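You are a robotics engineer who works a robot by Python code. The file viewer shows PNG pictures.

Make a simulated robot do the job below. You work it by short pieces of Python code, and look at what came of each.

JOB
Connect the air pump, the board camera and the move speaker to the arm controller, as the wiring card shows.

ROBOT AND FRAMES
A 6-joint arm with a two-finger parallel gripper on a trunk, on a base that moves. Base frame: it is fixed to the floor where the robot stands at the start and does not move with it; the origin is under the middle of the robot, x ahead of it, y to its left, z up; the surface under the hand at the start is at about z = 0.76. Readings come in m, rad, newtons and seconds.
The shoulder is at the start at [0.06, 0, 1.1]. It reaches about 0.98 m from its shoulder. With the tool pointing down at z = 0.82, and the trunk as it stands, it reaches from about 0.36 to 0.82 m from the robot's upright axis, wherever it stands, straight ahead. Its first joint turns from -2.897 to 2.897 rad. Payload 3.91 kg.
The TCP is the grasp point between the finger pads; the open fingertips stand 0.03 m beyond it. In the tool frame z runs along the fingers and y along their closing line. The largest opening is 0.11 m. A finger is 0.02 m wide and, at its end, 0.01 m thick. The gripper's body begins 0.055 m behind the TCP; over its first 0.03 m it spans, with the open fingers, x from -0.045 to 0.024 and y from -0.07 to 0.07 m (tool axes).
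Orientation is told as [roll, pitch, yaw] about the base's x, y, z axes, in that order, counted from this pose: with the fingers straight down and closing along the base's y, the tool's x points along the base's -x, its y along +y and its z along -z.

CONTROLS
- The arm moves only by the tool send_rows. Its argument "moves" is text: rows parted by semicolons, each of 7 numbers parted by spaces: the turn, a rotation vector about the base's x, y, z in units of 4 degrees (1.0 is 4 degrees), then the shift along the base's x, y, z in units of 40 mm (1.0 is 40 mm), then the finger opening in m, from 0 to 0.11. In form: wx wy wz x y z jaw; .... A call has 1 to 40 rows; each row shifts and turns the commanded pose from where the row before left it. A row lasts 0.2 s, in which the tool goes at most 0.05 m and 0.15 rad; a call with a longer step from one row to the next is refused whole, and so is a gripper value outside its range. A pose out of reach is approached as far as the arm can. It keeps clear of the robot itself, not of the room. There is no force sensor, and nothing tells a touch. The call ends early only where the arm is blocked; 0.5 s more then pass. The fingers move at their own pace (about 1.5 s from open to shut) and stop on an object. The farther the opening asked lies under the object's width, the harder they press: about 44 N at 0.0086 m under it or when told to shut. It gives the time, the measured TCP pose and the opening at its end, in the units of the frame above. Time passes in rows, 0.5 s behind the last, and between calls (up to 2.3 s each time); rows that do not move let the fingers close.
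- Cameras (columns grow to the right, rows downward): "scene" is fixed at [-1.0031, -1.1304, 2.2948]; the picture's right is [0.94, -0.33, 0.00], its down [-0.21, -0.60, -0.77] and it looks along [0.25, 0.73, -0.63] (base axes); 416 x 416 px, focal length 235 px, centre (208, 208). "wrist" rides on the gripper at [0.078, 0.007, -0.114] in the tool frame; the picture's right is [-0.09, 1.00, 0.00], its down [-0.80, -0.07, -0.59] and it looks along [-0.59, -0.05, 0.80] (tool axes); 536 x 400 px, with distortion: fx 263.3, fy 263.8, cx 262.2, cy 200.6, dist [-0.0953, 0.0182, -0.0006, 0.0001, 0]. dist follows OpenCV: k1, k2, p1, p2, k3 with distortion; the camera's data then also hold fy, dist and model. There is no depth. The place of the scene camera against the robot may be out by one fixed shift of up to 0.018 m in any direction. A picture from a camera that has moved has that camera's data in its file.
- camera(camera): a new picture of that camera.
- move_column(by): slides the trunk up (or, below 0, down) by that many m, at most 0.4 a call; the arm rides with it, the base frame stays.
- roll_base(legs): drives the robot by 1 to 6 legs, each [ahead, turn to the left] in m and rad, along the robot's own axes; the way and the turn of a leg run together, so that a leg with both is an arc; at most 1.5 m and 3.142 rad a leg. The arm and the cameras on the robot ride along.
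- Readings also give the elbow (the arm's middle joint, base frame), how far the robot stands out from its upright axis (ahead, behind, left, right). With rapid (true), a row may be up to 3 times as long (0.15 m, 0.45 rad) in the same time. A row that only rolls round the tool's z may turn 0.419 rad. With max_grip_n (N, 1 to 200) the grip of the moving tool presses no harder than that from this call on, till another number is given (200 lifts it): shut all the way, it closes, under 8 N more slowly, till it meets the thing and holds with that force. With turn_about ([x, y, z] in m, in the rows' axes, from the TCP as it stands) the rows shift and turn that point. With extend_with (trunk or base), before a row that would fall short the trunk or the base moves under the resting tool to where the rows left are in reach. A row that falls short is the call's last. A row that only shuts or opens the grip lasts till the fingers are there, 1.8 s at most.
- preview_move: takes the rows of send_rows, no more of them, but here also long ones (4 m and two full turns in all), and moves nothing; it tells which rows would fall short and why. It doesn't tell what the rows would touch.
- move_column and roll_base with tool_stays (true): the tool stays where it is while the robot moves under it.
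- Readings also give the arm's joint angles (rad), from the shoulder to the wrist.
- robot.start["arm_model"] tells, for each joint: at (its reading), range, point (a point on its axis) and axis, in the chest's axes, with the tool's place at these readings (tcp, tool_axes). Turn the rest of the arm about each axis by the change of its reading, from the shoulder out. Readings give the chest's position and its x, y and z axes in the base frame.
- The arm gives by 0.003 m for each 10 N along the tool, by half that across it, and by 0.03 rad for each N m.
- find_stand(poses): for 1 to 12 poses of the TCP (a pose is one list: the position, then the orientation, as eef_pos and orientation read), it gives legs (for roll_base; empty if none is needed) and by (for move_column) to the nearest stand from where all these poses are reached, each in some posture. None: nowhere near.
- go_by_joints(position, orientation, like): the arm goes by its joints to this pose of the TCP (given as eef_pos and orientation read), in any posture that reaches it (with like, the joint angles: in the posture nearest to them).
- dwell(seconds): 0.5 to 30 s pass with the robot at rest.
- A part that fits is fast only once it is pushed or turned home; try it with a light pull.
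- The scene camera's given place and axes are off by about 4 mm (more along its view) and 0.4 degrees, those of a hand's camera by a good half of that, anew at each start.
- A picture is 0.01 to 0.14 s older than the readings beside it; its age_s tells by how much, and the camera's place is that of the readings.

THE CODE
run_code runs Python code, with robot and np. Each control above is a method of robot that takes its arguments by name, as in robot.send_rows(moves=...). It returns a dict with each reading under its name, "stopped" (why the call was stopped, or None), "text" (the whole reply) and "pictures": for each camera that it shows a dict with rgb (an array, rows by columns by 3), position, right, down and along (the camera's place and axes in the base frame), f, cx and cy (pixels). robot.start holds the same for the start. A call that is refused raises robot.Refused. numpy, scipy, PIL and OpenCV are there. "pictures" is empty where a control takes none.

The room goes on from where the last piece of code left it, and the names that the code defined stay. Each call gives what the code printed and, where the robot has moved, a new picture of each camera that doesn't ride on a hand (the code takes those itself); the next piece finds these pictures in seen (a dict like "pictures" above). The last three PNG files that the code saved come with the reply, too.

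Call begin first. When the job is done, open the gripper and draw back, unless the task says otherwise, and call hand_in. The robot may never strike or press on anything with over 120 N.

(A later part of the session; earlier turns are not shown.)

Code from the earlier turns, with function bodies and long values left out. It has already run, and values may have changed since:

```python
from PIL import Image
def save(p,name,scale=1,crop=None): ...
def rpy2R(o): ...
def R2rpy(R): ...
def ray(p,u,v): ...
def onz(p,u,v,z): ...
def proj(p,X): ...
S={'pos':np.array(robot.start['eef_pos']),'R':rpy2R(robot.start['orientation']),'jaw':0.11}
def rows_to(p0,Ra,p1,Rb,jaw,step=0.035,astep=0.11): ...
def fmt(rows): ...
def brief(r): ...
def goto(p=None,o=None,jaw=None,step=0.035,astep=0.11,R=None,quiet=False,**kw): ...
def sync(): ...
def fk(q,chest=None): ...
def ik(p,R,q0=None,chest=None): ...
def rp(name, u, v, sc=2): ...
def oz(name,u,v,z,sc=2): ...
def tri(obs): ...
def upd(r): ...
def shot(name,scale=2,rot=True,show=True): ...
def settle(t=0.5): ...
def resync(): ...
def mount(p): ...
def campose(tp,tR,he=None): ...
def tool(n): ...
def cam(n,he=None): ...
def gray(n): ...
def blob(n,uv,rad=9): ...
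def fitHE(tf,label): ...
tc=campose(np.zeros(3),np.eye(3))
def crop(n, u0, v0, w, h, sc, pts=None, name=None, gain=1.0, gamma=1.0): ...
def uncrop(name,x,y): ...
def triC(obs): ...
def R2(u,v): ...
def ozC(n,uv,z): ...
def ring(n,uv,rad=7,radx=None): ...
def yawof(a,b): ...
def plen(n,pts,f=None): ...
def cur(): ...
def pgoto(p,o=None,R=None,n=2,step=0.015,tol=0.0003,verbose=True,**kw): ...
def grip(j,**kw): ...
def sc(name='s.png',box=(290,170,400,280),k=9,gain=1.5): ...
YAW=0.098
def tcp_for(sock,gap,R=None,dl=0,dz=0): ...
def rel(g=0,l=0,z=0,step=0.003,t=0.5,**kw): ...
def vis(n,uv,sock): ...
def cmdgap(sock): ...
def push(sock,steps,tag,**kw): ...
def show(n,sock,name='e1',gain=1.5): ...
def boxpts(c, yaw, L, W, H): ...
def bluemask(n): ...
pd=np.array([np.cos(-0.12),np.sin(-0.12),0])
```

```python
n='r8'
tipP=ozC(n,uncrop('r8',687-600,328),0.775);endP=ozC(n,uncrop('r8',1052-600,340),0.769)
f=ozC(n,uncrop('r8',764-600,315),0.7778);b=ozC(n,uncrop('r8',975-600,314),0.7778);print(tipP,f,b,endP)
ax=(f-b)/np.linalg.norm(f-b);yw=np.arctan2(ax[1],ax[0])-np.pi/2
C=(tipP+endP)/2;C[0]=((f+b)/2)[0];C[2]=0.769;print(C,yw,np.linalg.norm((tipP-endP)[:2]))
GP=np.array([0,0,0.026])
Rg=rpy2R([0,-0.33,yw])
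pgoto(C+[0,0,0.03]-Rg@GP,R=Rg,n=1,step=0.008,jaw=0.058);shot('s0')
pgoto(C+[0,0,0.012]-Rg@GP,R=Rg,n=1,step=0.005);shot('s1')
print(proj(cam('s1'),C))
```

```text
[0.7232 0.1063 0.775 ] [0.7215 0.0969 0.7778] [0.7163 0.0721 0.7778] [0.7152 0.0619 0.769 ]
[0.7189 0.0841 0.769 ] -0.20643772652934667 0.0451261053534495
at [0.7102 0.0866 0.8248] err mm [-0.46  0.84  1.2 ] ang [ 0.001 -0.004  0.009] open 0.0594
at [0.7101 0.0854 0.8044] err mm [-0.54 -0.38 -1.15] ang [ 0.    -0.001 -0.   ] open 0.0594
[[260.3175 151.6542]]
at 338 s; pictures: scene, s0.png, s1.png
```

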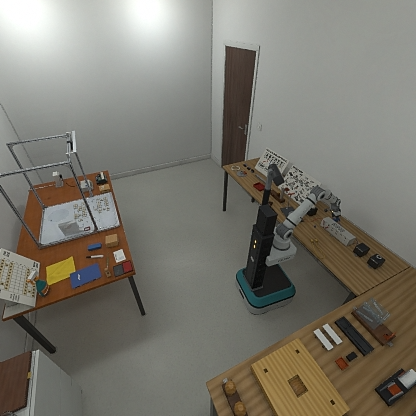

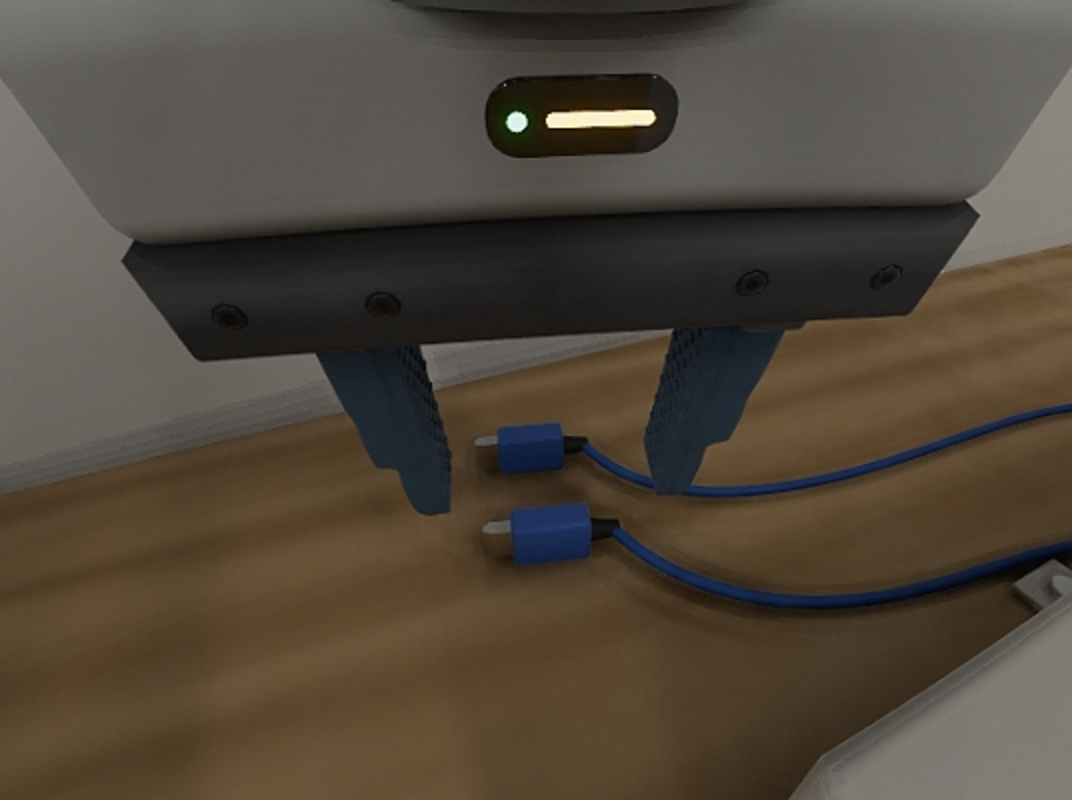

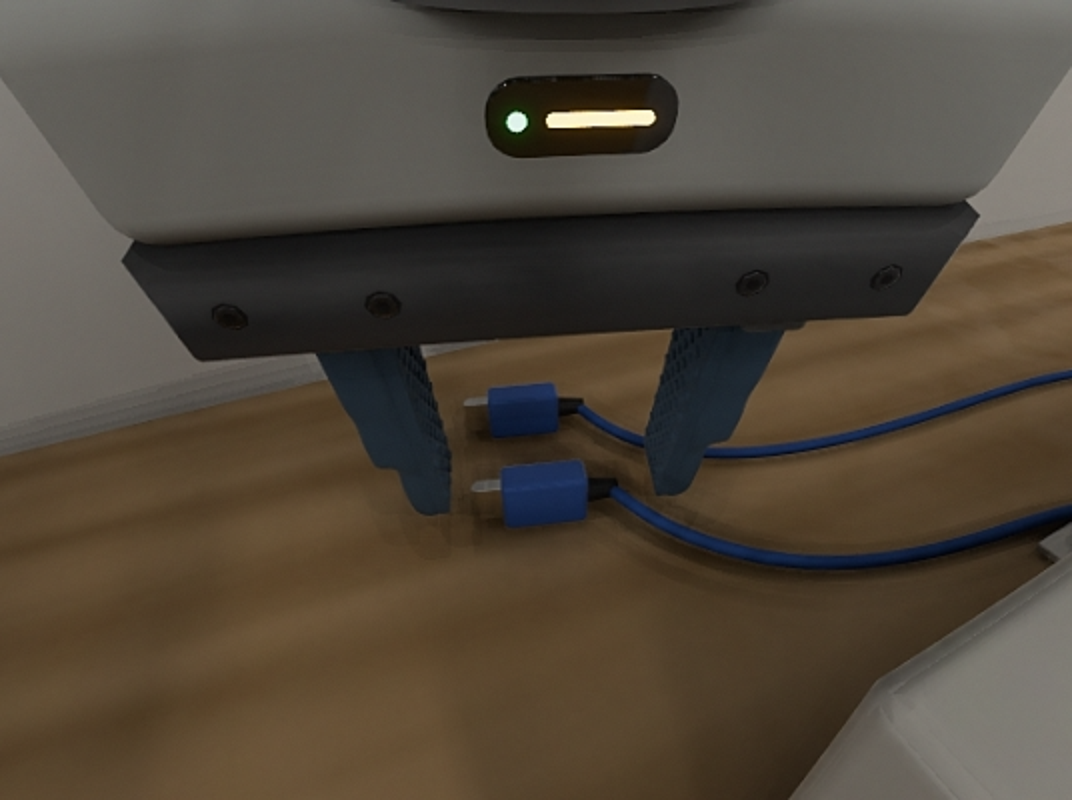

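```python
pgoto(C+[0.002,0.001,0.001]-Rg@GP,R=Rg,n=1,step=0.003);shot('s2',show=False)
grip(0.02,max_grip_n=20);settle();print(S['last']['opening'],cur()[0]);shot('s3',show=False)
goto(S['pos']+[0,0,0.03],step=0.006,quiet=True);settle();shot('s4',show=False)
Image.fromarray(np.vstack([crop(n,255,160,150,60,6,None,gain=1.8) for n in('s2','s3','s4')])).save('e1.png')
```

```text
at [0.7126 0.0858 0.794 ] err mm [-0.04 -0.94 -0.58] ang [-0.     0.001 -0.01 ] open 0.0576
opening 0.044
0.044 [0.7132 0.0871 0.7948]
at 344 s; pictures: scene, e1.png
```

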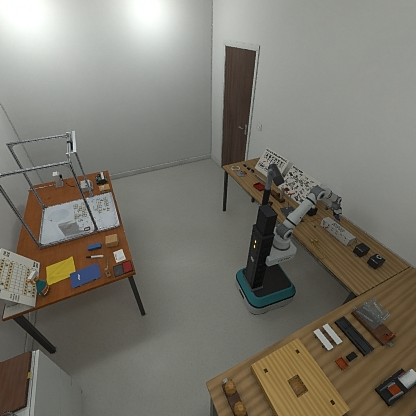

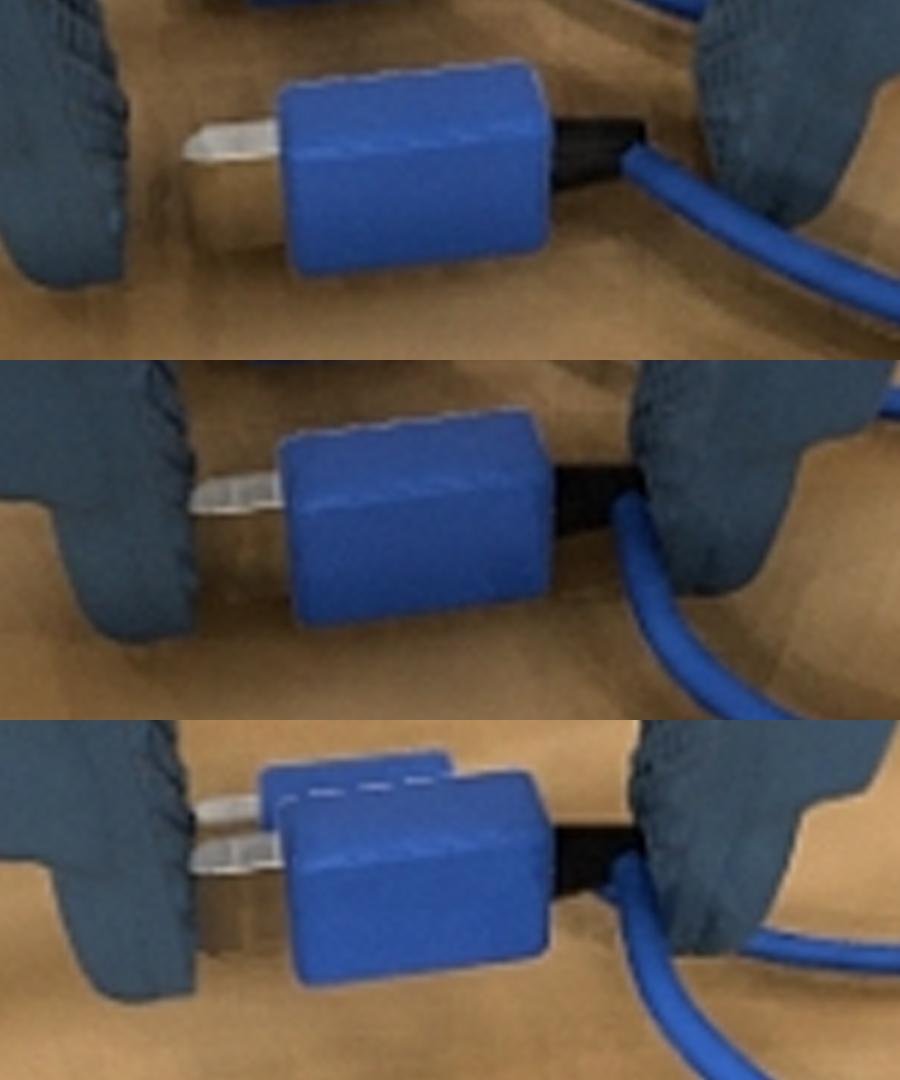

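```python
goto([0.70,0.02,0.98],[0,-0.33,-0.3],step=0.015,quiet=True)
goto([0.62,-0.10,1.05],[0,-0.2,-0.9],step=0.015,quiet=True)
goto([0.50,-0.16,1.02],[0,0,-1.47],step=0.015,quiet=True);settle();shot('s5');sc(box=(300,185,400,285),k=10);
```

```text
at 353 s; pictures: scene, s5.png, s.png
```

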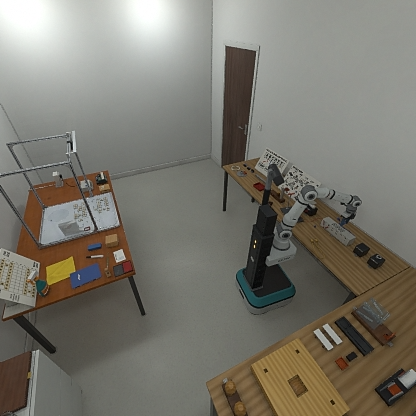

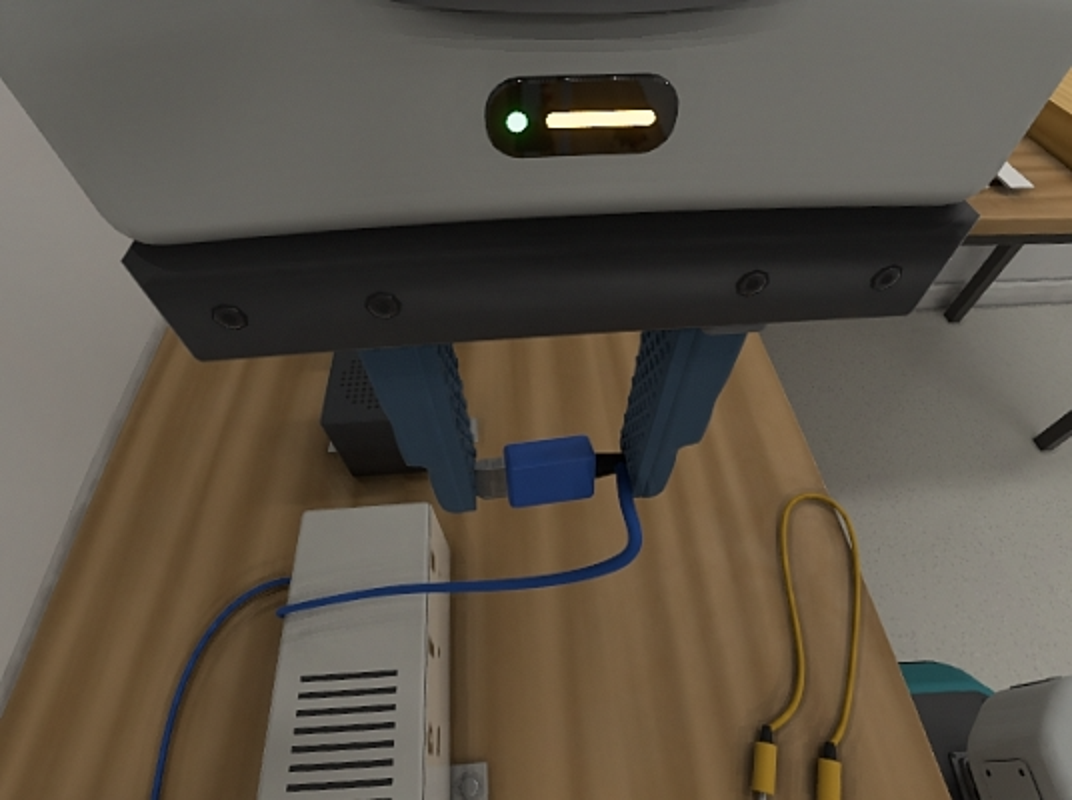

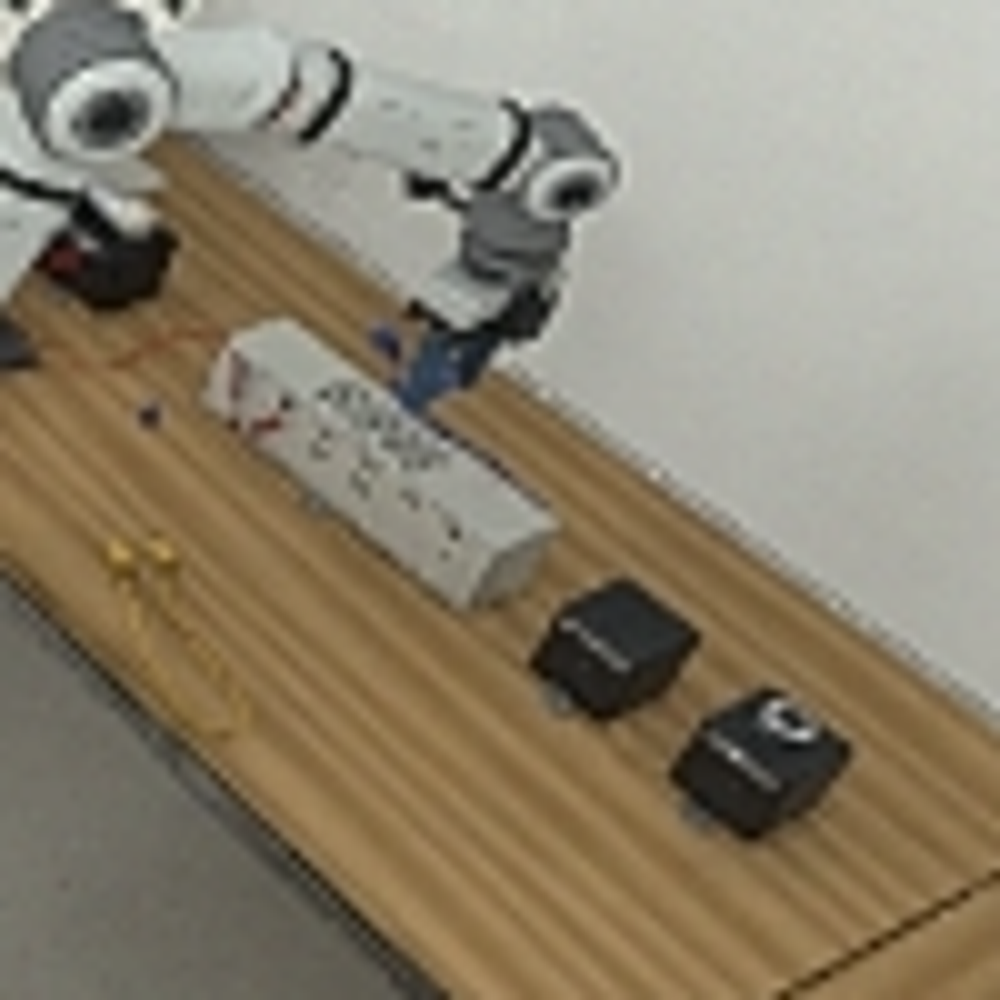

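```python
tp,tR=tool('s3');GPm=tR.T@(np.array([C[0],C[1],0.769])-tp);print(GPm)
Rs=rpy2R([0,0.97,-1.47]);D=np.array([0.46,-0.23,0.7605+0.0125])
print(ik(D-Rs@GP,Rs))
goto([0.47,-0.22,0.93],[0,0.3,-1.47],step=0.015,astep=0.07,quiet=True)
goto(D-Rs@GP+[0,0,0.06],R=Rs,step=0.015,astep=0.07,quiet=True);settle()
pgoto(D-Rs@GP+[0,0,0.015],R=Rs,step=0.008,n=1);print(S['last']['text']);shot('s6');sc(box=(300,195,400,295),k=10);
```

```text
[ 0.0025 -0.0017  0.0264]
(array([0.7856, 0.8226, 0.    , 1.5918, 0.5487, 1.5734, 0.4338]), np.float64(3.2754170637838083e-12))
at [ 0.4621 -0.2506  0.8025] err mm [-0.07  0.78 -0.24] ang [-0.001  0.001 -0.002] open 0.0439
time: 359.7
eef_pos: [0.4615, -0.2508, 0.8025]
orientation: [-0.004, 0.97, -1.477]
opening: 0.0439
joint angles: [0.785, 0.796, 0.0, 1.595, 0.55, 1.592, 0.449]
elbow: [0.2796, -0.2228, 1.1633]
trunk travel left (down, up): [-0.335, 0.275]
robot x, y, heading: [0.0024, -0.004, 0.001]
stands out: [0.534, 0.26, 0.263, 0.482]
chest position: [-0.0001, -0.0002, 0.9103]
chest axes: [[1.0, 0.0, -0.0002], [0.0, 1.0, 0.0], [0.0002, 0.0, 1.0]]
at 360 s; pictures: scene, s6.png, s.png
```

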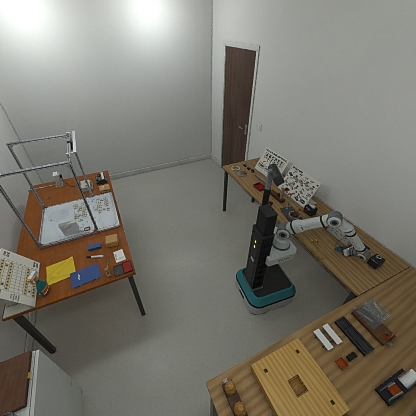

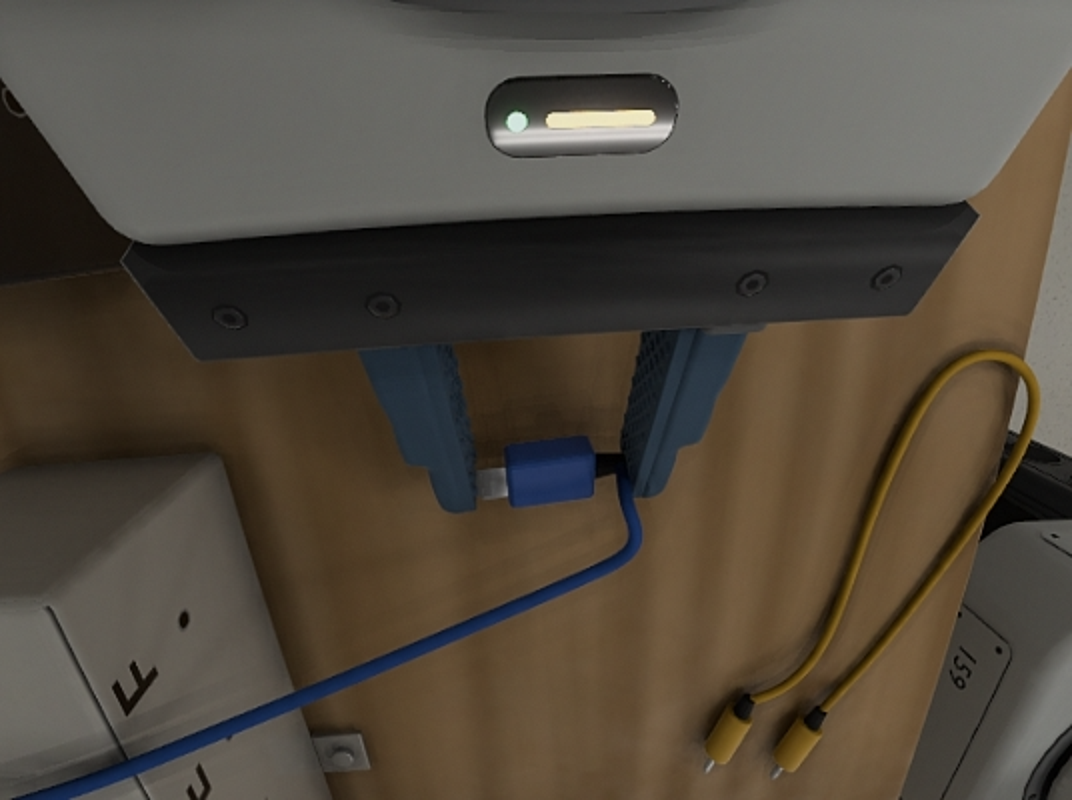

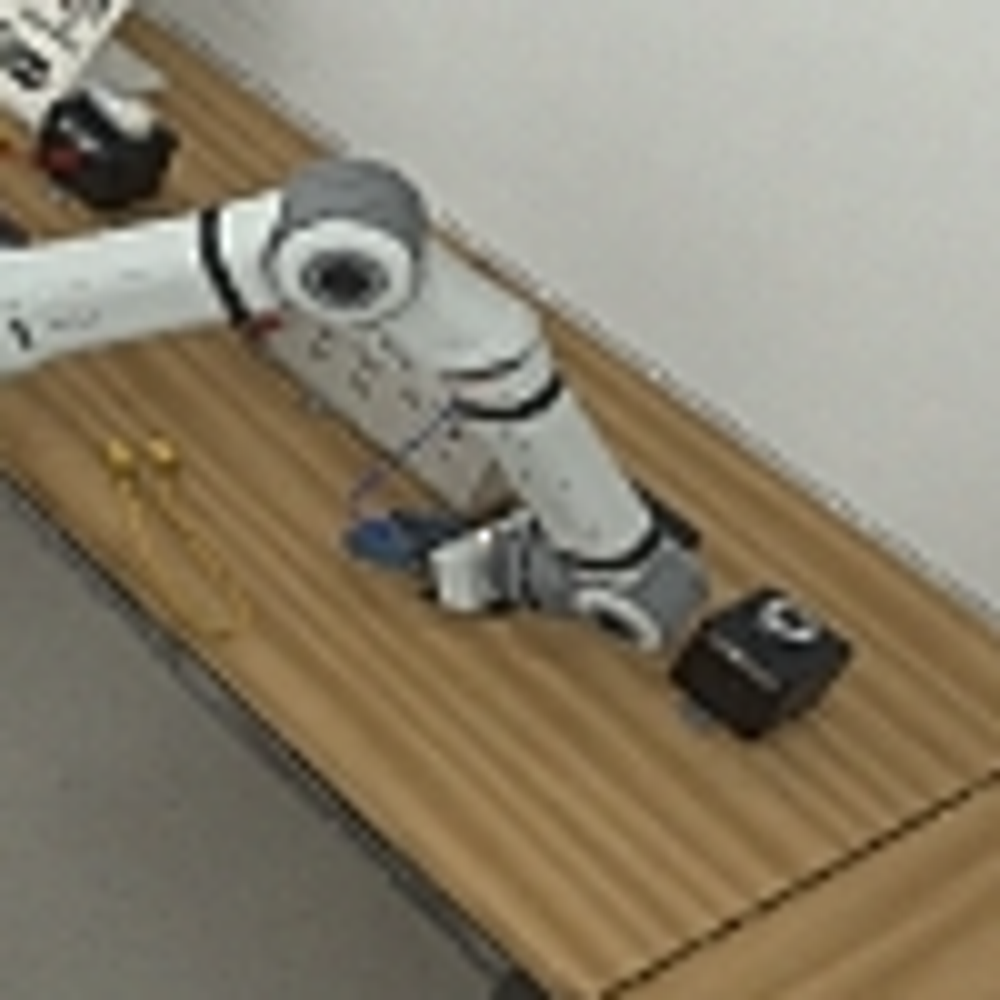

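```python
goto(S['pos']-[0,0,0.0155],step=0.003,quiet=True);settle();print(cur()[0],S['pos'],S['last']['chest position'])
grip(0.06);shot('s7')
```

```text
[ 0.4629 -0.2508  0.7877] [ 0.4622 -0.2513  0.7872] [-0.0001, -0.0002, 0.9103]
opening 0.0603
at 363 s; pictures: scene, s7.png
```

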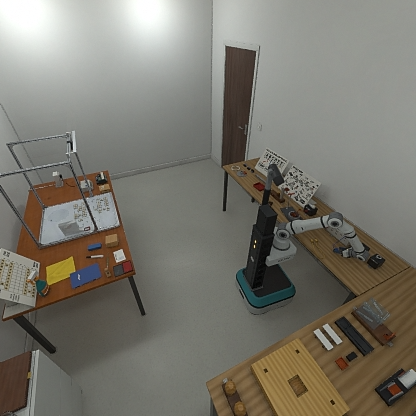

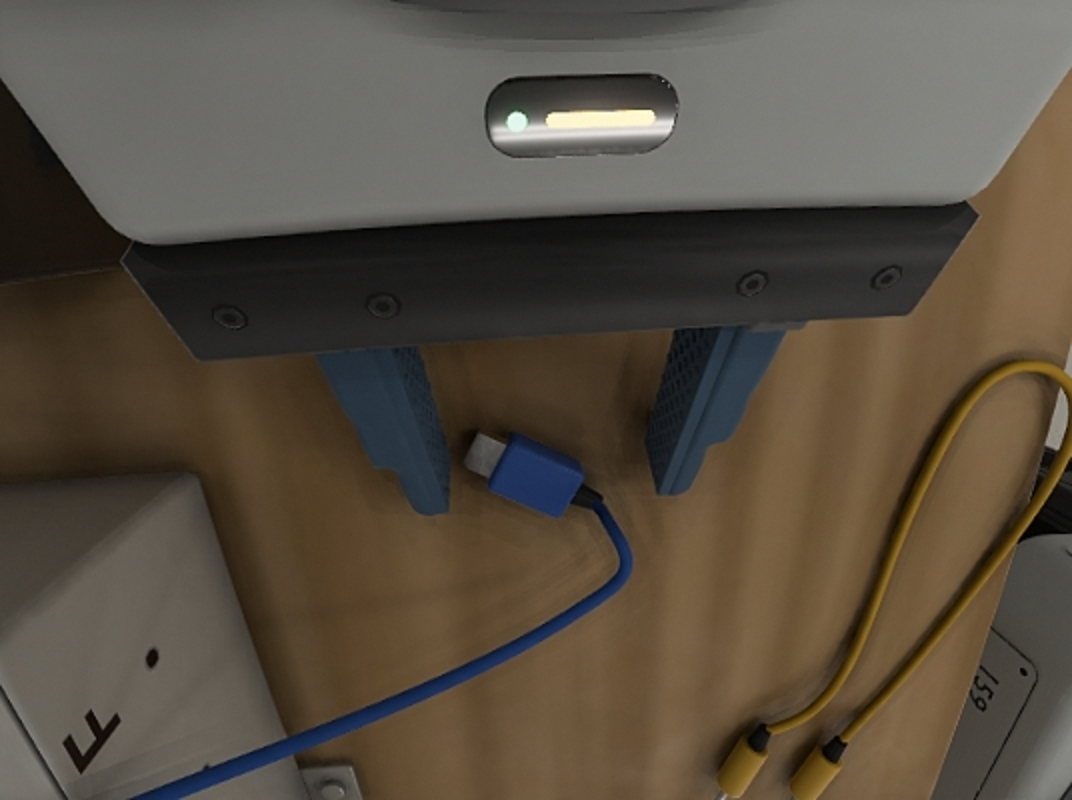

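```python
print(ozC('s7',R2(472,448),0.7655),ozC('s7',R2(600,502),0.7655))
goto(S['pos']+[0,-0.03,0.06],step=0.01,quiet=True)
goto([0.45,-0.27,0.90],[0,0,-1.47],step=0.015,quiet=True)
goto([0.45,-0.25,0.88],[0,0,-0.45],step=0.015,quiet=True);settle();shot('s8')
crop('s8',*proj(cam('s8'),[0.465,-0.23,0.766])[0],90,90,10,None,'e1',gain=1.6);
```

```text
[ 0.4835 -0.2323  0.7655] [ 0.4428 -0.2139  0.7655]
at 370 s; pictures: scene, s8.png, e1.png
```

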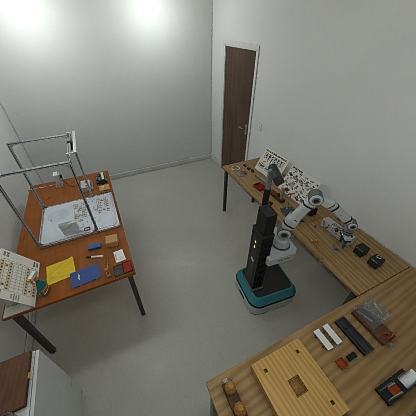

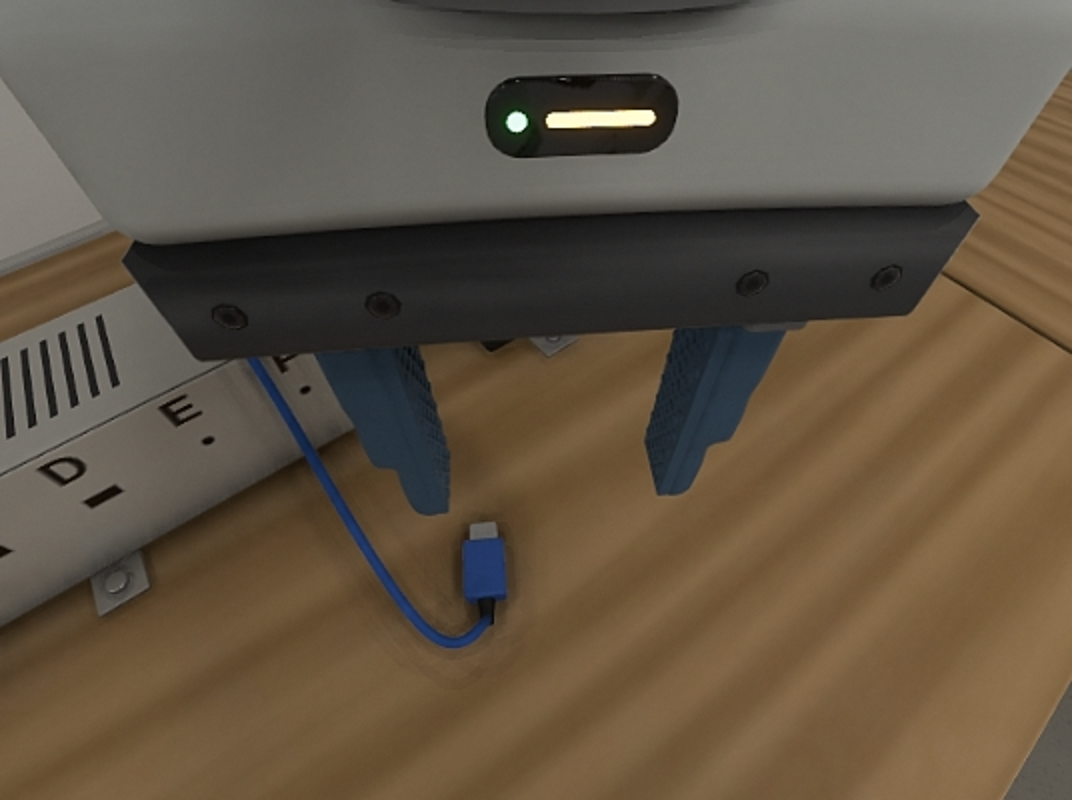

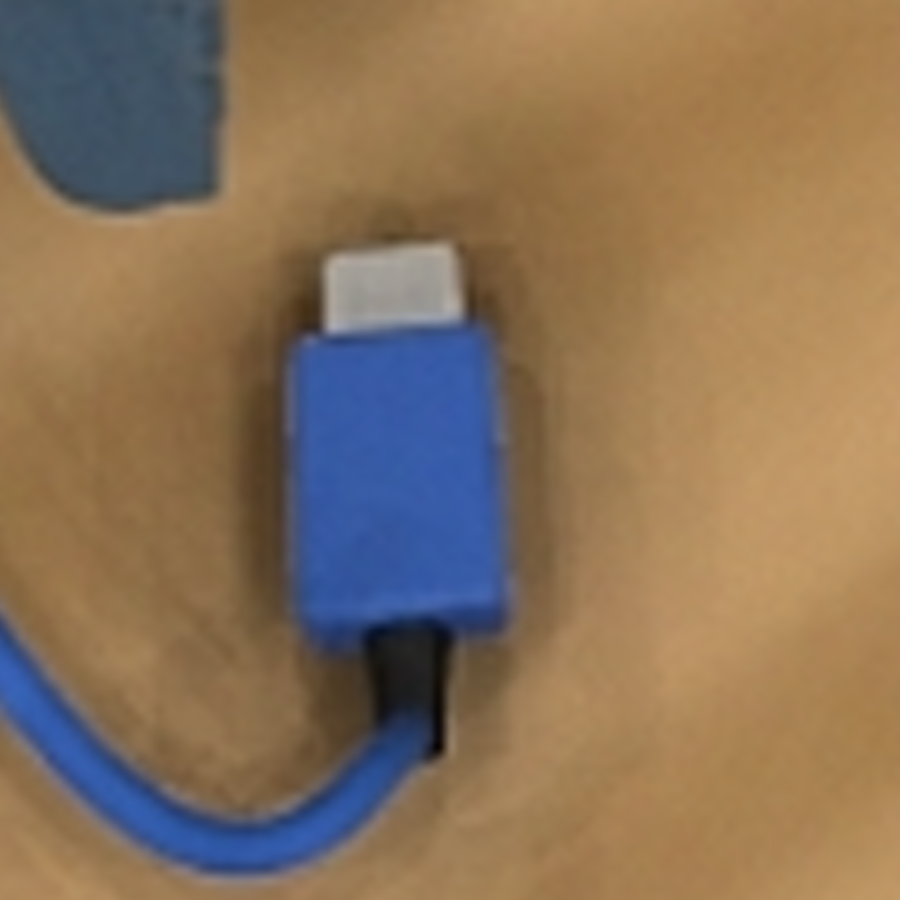

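```python
cs=[ozC('s8',uncrop('e1',*uv),0.7705) for uv in[(288,338),(492,324),(295,620),(511,603)]]
print(np.array(cs))
f=(cs[0]+cs[1])/2;b=(cs[2]+cs[3])/2;ax=(f-b)/np.linalg.norm(f-b);yw=np.arctan2(ax[1],ax[0]);print(f,b,yw,np.linalg.norm(f-b),np.linalg.norm(cs[0]-cs[1]))
for uv8,uv7 in [((288,338),(488,487)),((492,324),(513,432)),((295,620),(561,518)),((511,603),(583,463))]:
    print(triC([('s8',uncrop('e1',*uv8)),('s7',R2(*uv7))]))
c=f-0.0155*ax
pgoto([c[0],c[1],0.815],[0,0,yw],n=1,step=0.01,jaw=0.034);shot('t0')
crop('t0',*proj(cam('t0'),[c[0],c[1],0.766])[0],90,90,10,proj(cam('t0'),cs),'e1',gain=1.6);
```

```text
[[ 0.4797 -0.2221  0.7705]
 [ 0.4716 -0.2382  0.7705]
 [ 0.4572 -0.2116  0.7705]
 [ 0.4493 -0.2277  0.7705]]
[ 0.4757 -0.2301  0.7705] [ 0.4533 -0.2197  0.7705] -0.4359766377997063 0.02471621873524353 0.018040848439983652
(array([ 0.4787, -0.2222,  0.7718]), array([0.0005, 0.0005]))
(array([ 0.4717, -0.2387,  0.7688]), array([0.0006, 0.0006]))
(array([ 0.4563, -0.2119,  0.7722]), array([0.0005, 0.0005]))
(array([ 0.4499, -0.2283,  0.7672]), array([0.0004, 0.0004]))
at [ 0.4595 -0.2237  0.8142] err mm [-2.08 -0.15 -0.8 ] ang [0.001 0.002 0.006] open 0.0341
at 373 s; pictures: scene, t0.png, e1.png
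```

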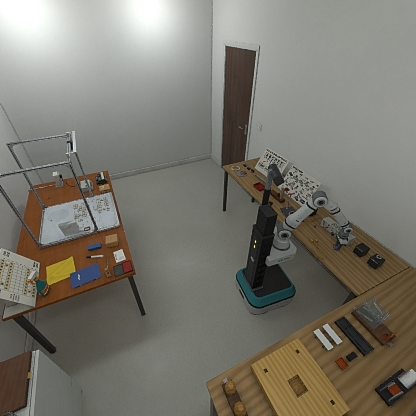

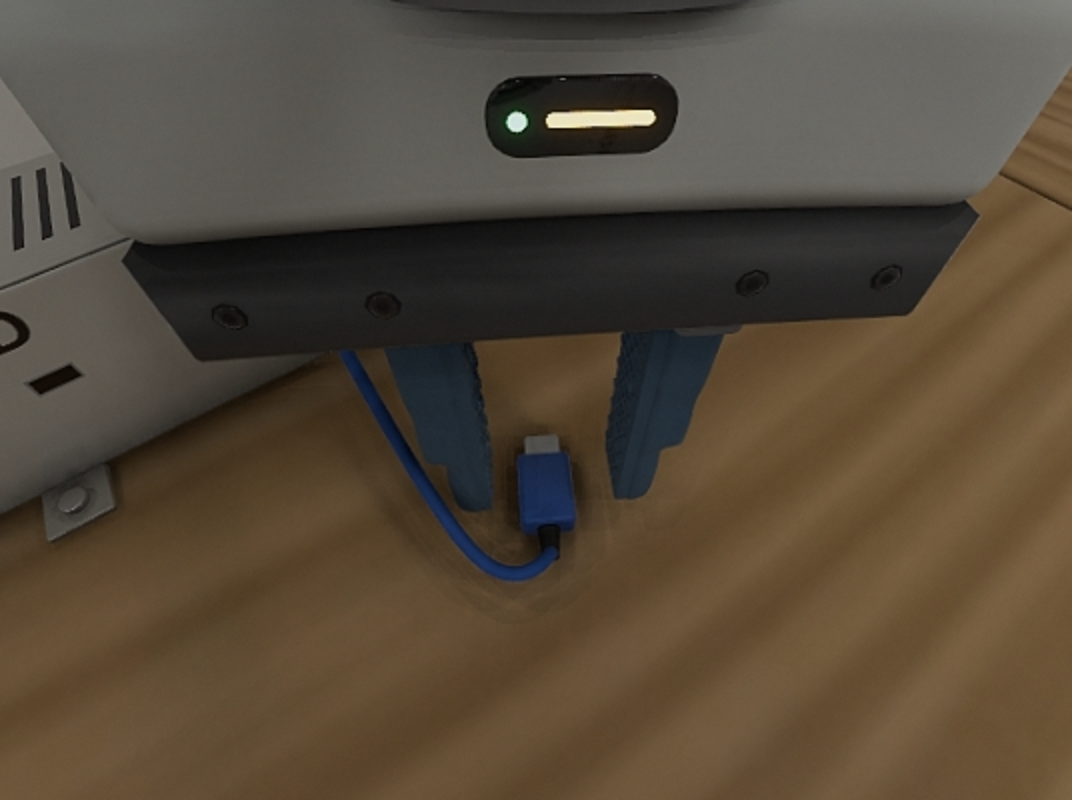

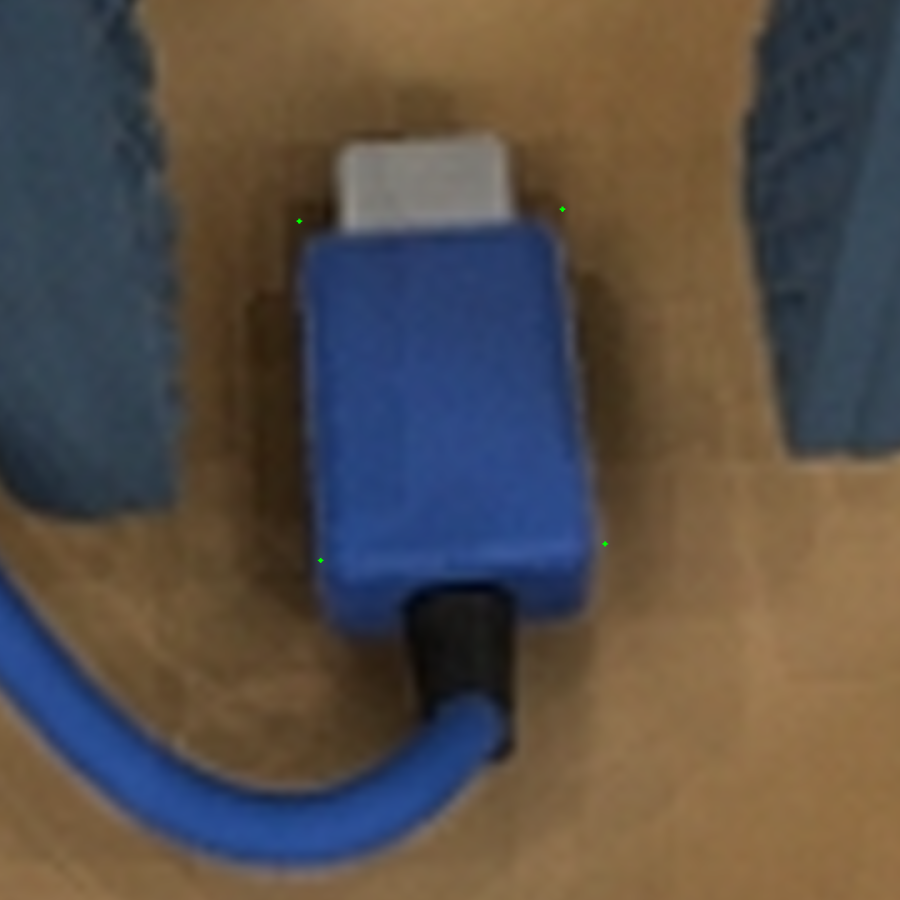

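```python
cs=[ozC('t0',uncrop('e1',*uv),0.7705) for uv in[(303,238),(556,220),(322,560),(597,542)]]
f=(cs[0]+cs[1])/2;b=(cs[2]+cs[3])/2;ax=(f-b)/np.linalg.norm(f-b);yw=np.arctan2(ax[1],ax[0]);print(f,yw)
c=f-0.0150*ax
grip(0.028)
pgoto([c[0],c[1],0.803],[0,0,yw],n=1,step=0.004);shot('t1',show=False)
pgoto([c[0],c[1],0.7912],[0,0,yw],n=1,step=0.003);shot('t2',show=False)
Image.fromarray(np.hstack([crop(n,258,175,80,110,7,None,gain=1.8) for n in('t1','t2')])).save('e1.png');print(S['last']['chest position'])
```

```text
[ 0.4747 -0.2295  0.7705] -0.43711018331523327
opening 0.0279
at [ 0.4617 -0.2228  0.8023] err mm [ 0.63  0.3  -0.72] ang [ 0.     0.    -0.001] open 0.0279
at [ 0.4612 -0.2225  0.7912] err mm [ 0.09  0.6  -0.03] ang [ 0.     0.    -0.001] open 0.0279
[-0.0001, -0.0002, 0.9103]
at 377 s; pictures: scene, e1.png
```

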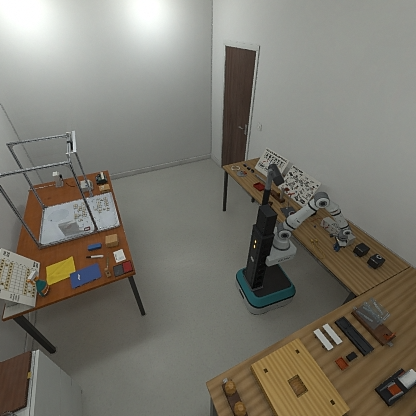

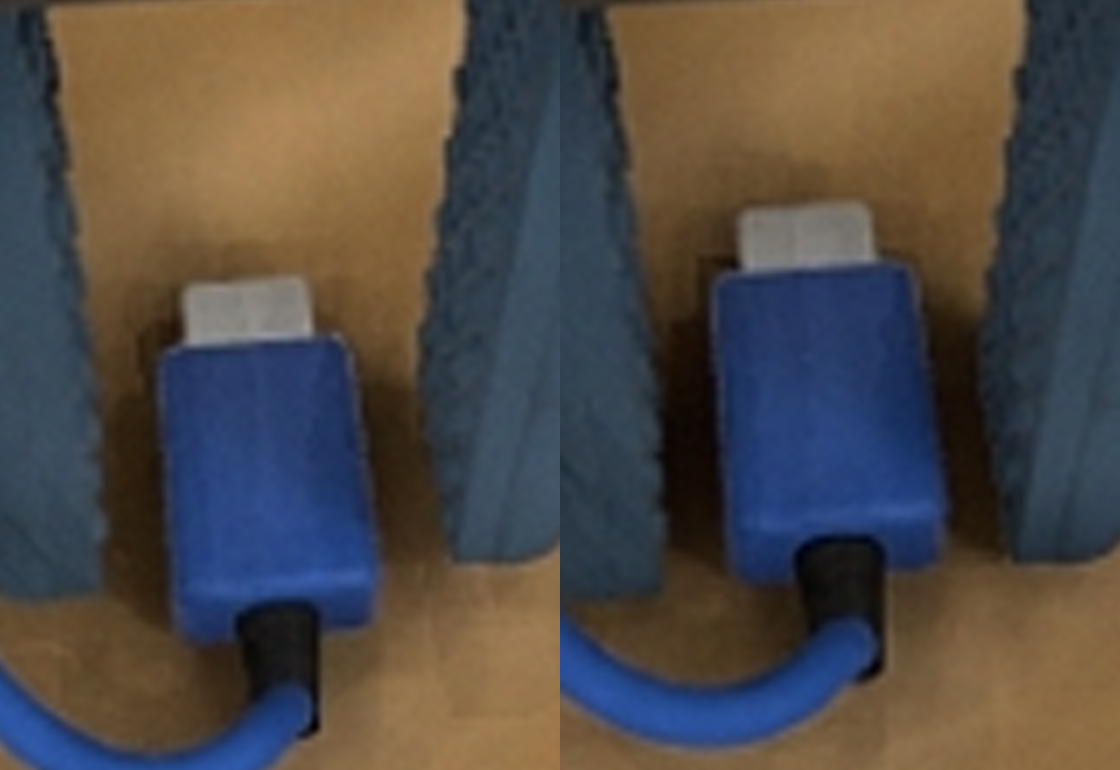

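```python
grip(0.0,max_grip_n=40);settle();print(cur()[0],S['last']['opening'],R2rpy(cur()[1]));shot('t3',show=False)
goto(S['pos']+[0,0,0.04],step=0.008,quiet=True);settle();shot('t4',show=False)
Image.fromarray(np.hstack([crop(n,258,175,60,100,9,None,gain=1.8) for n in('t3','t4')])).save('e1.png')
```

```text
opening 0.0169
[ 0.4609 -0.2227  0.7902] 0.0169 [-0.001   0.0024 -0.4363]
at 380 s; pictures: scene, e1.png
```

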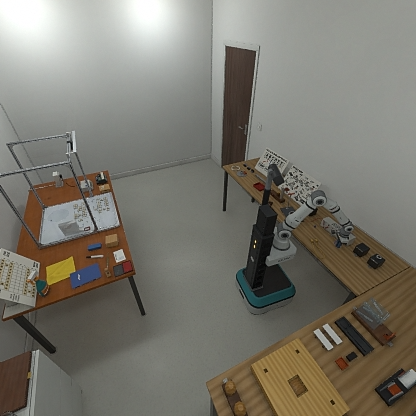

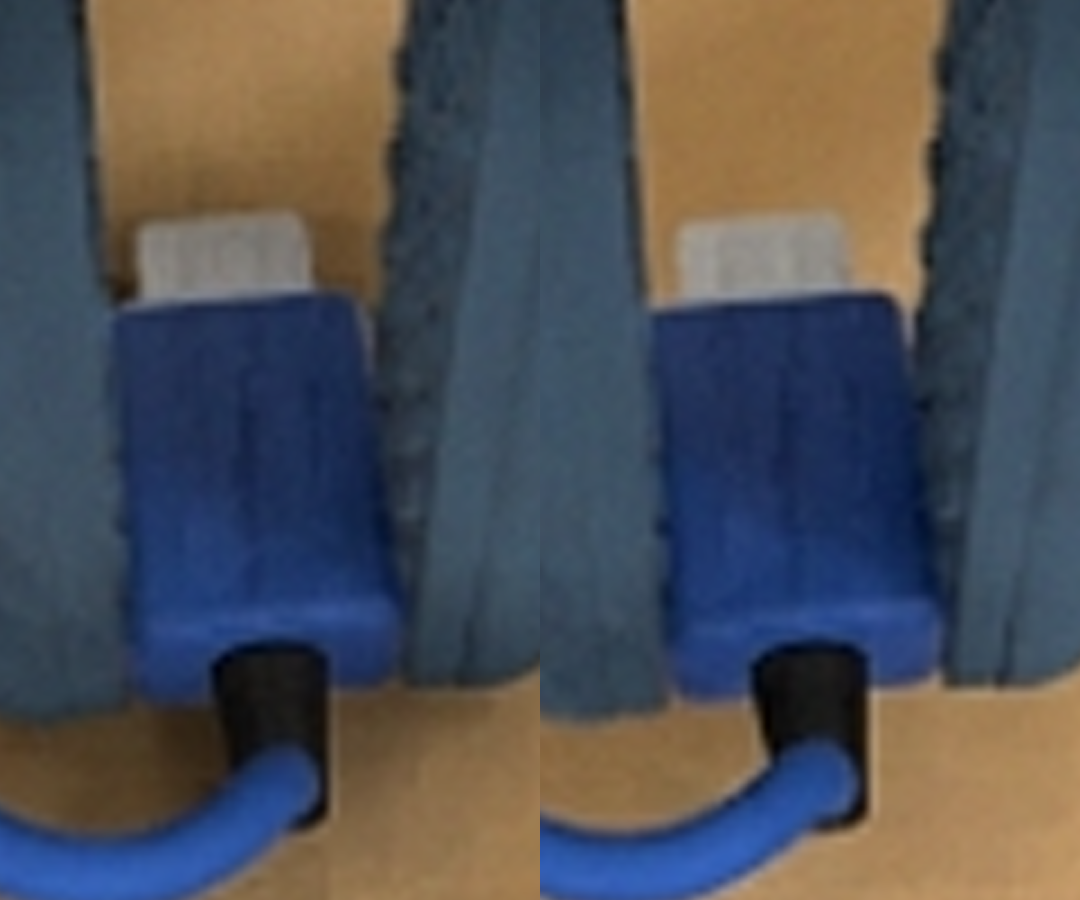

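```python
o,d=ray(tc,*uncrop('t3',220,213));t=o+d*(0.0252-0.0008-o[2])/d[2];TIP=t+[0,0,0.0008];print(TIP)
o,d=ray(tc,*uncrop('t3',236,298));print('body front',o+d*(0.0252-0.005-o[2])/d[2])
goto([0.47,-0.20,0.98],[0,0,YAW],step=0.015,quiet=True)
goto([0.47,-0.06,0.98],step=0.012,quiet=True);settle();shot('t5')
goto([0.47,-0.055,0.88],step=0.012,quiet=True);settle();shot('t6');sc(box=(300,195,400,295),k=10);
```

```text
[-0.0262 -0.0002  0.0252]
body front [-0.0159 -0.0003  0.0202]
at 389 s; pictures: scene, t5.png, t6.png, s.png
```

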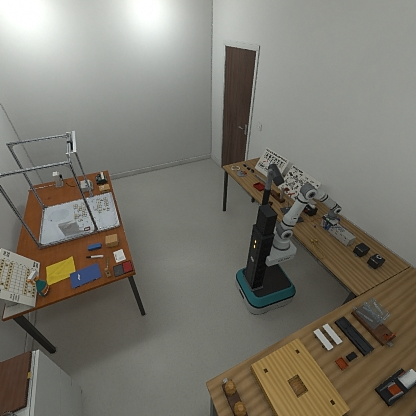

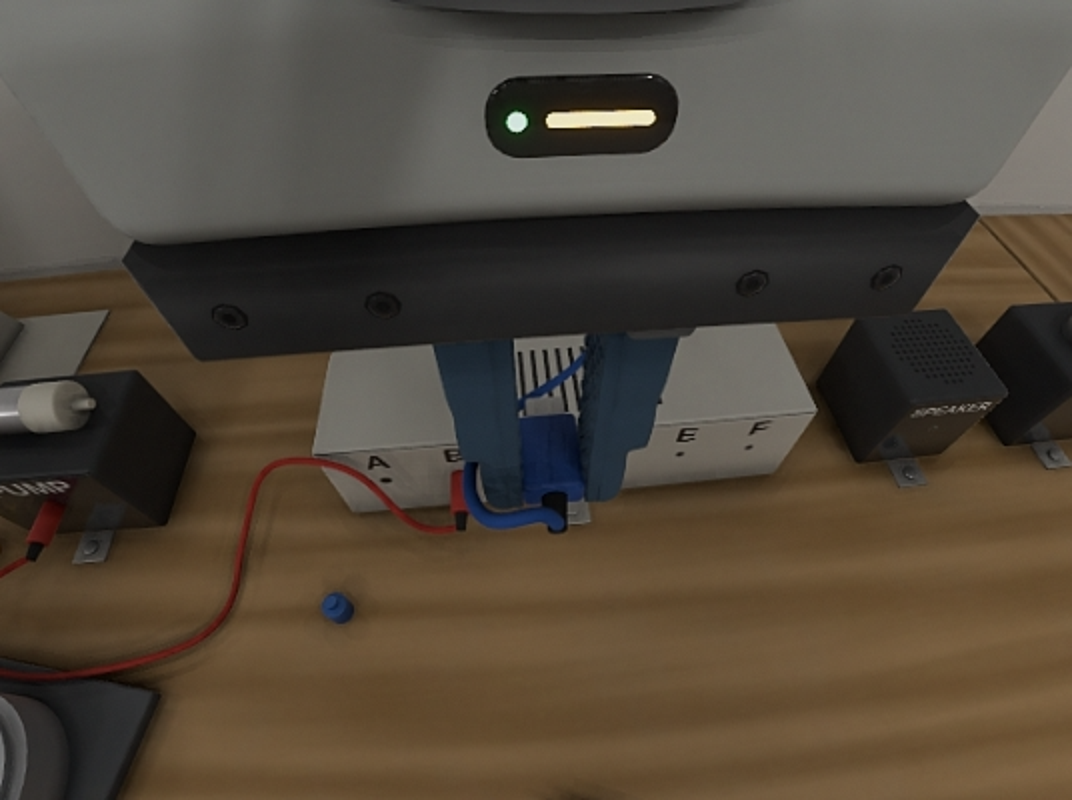

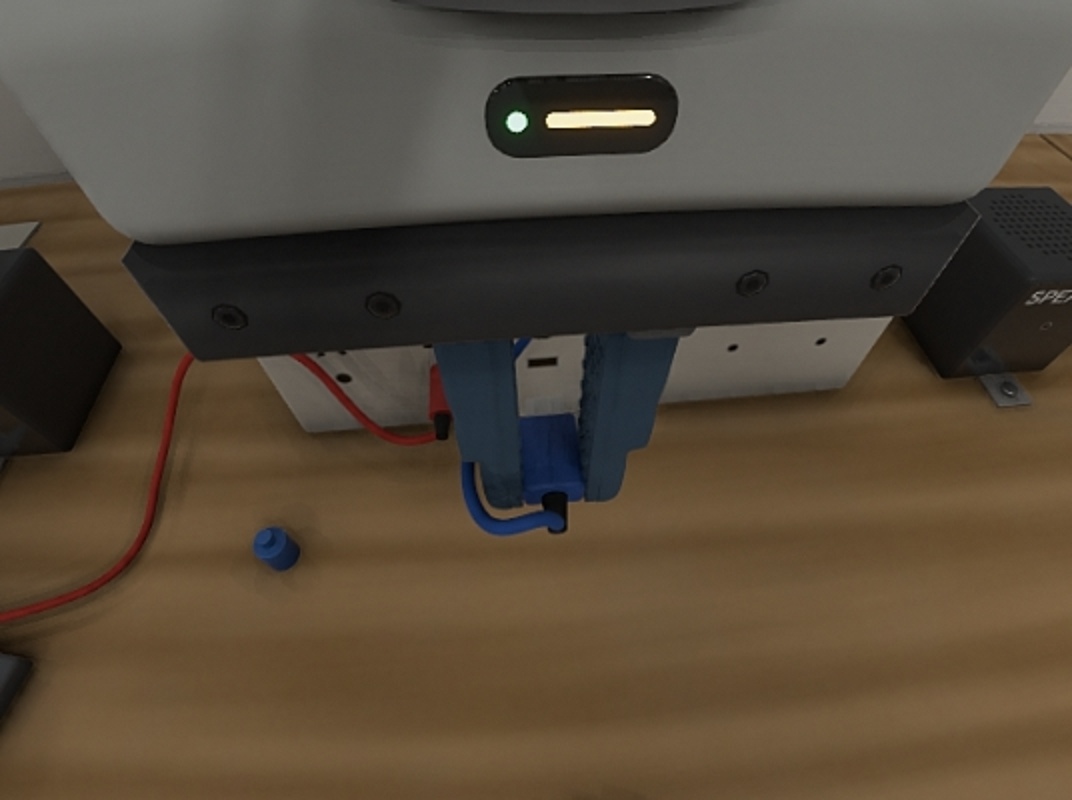

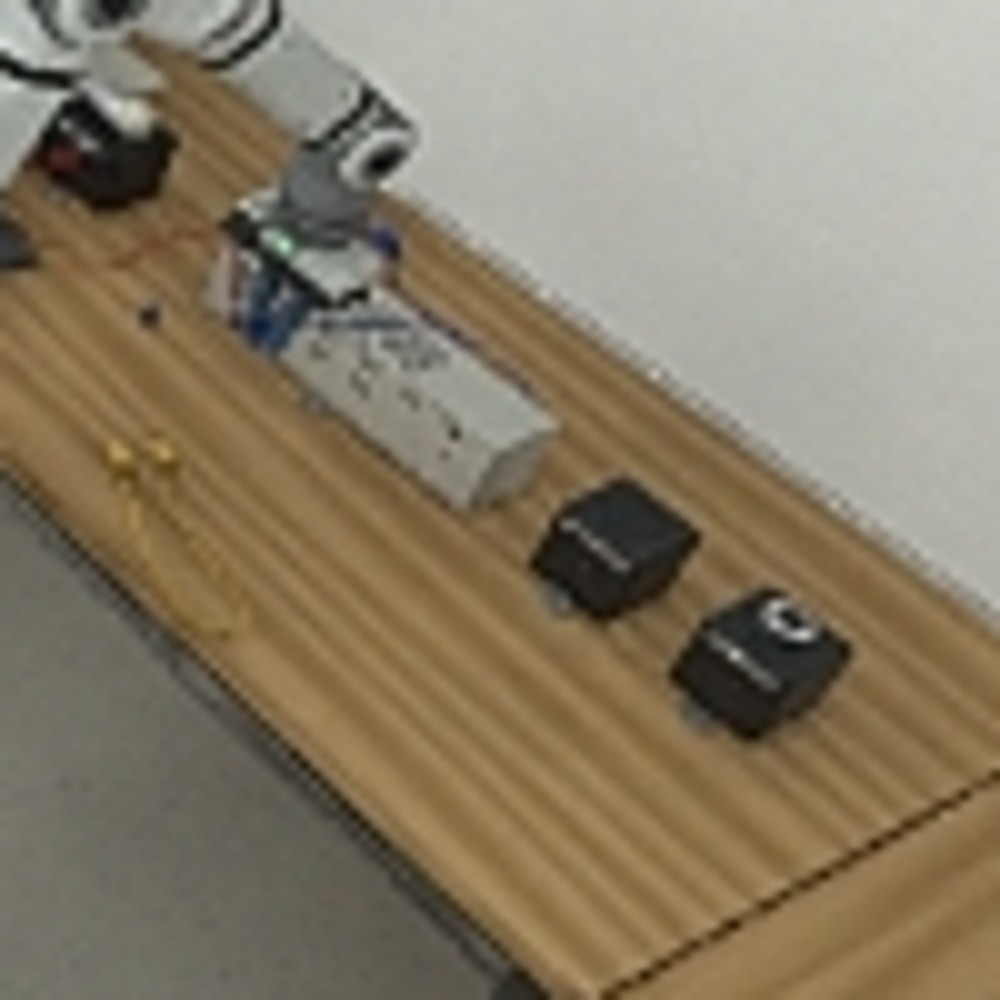

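```python
goto([0.475,0.04,0.90],step=0.01,quiet=True);settle();shot('t7')
goto([0.49,-0.055,0.875],step=0.008,quiet=True);settle();shot('t8');sc(box=(300,195,380,275),k=12);
```

```text
at 395 s; pictures: scene, t7.png, t8.png, s.png
```

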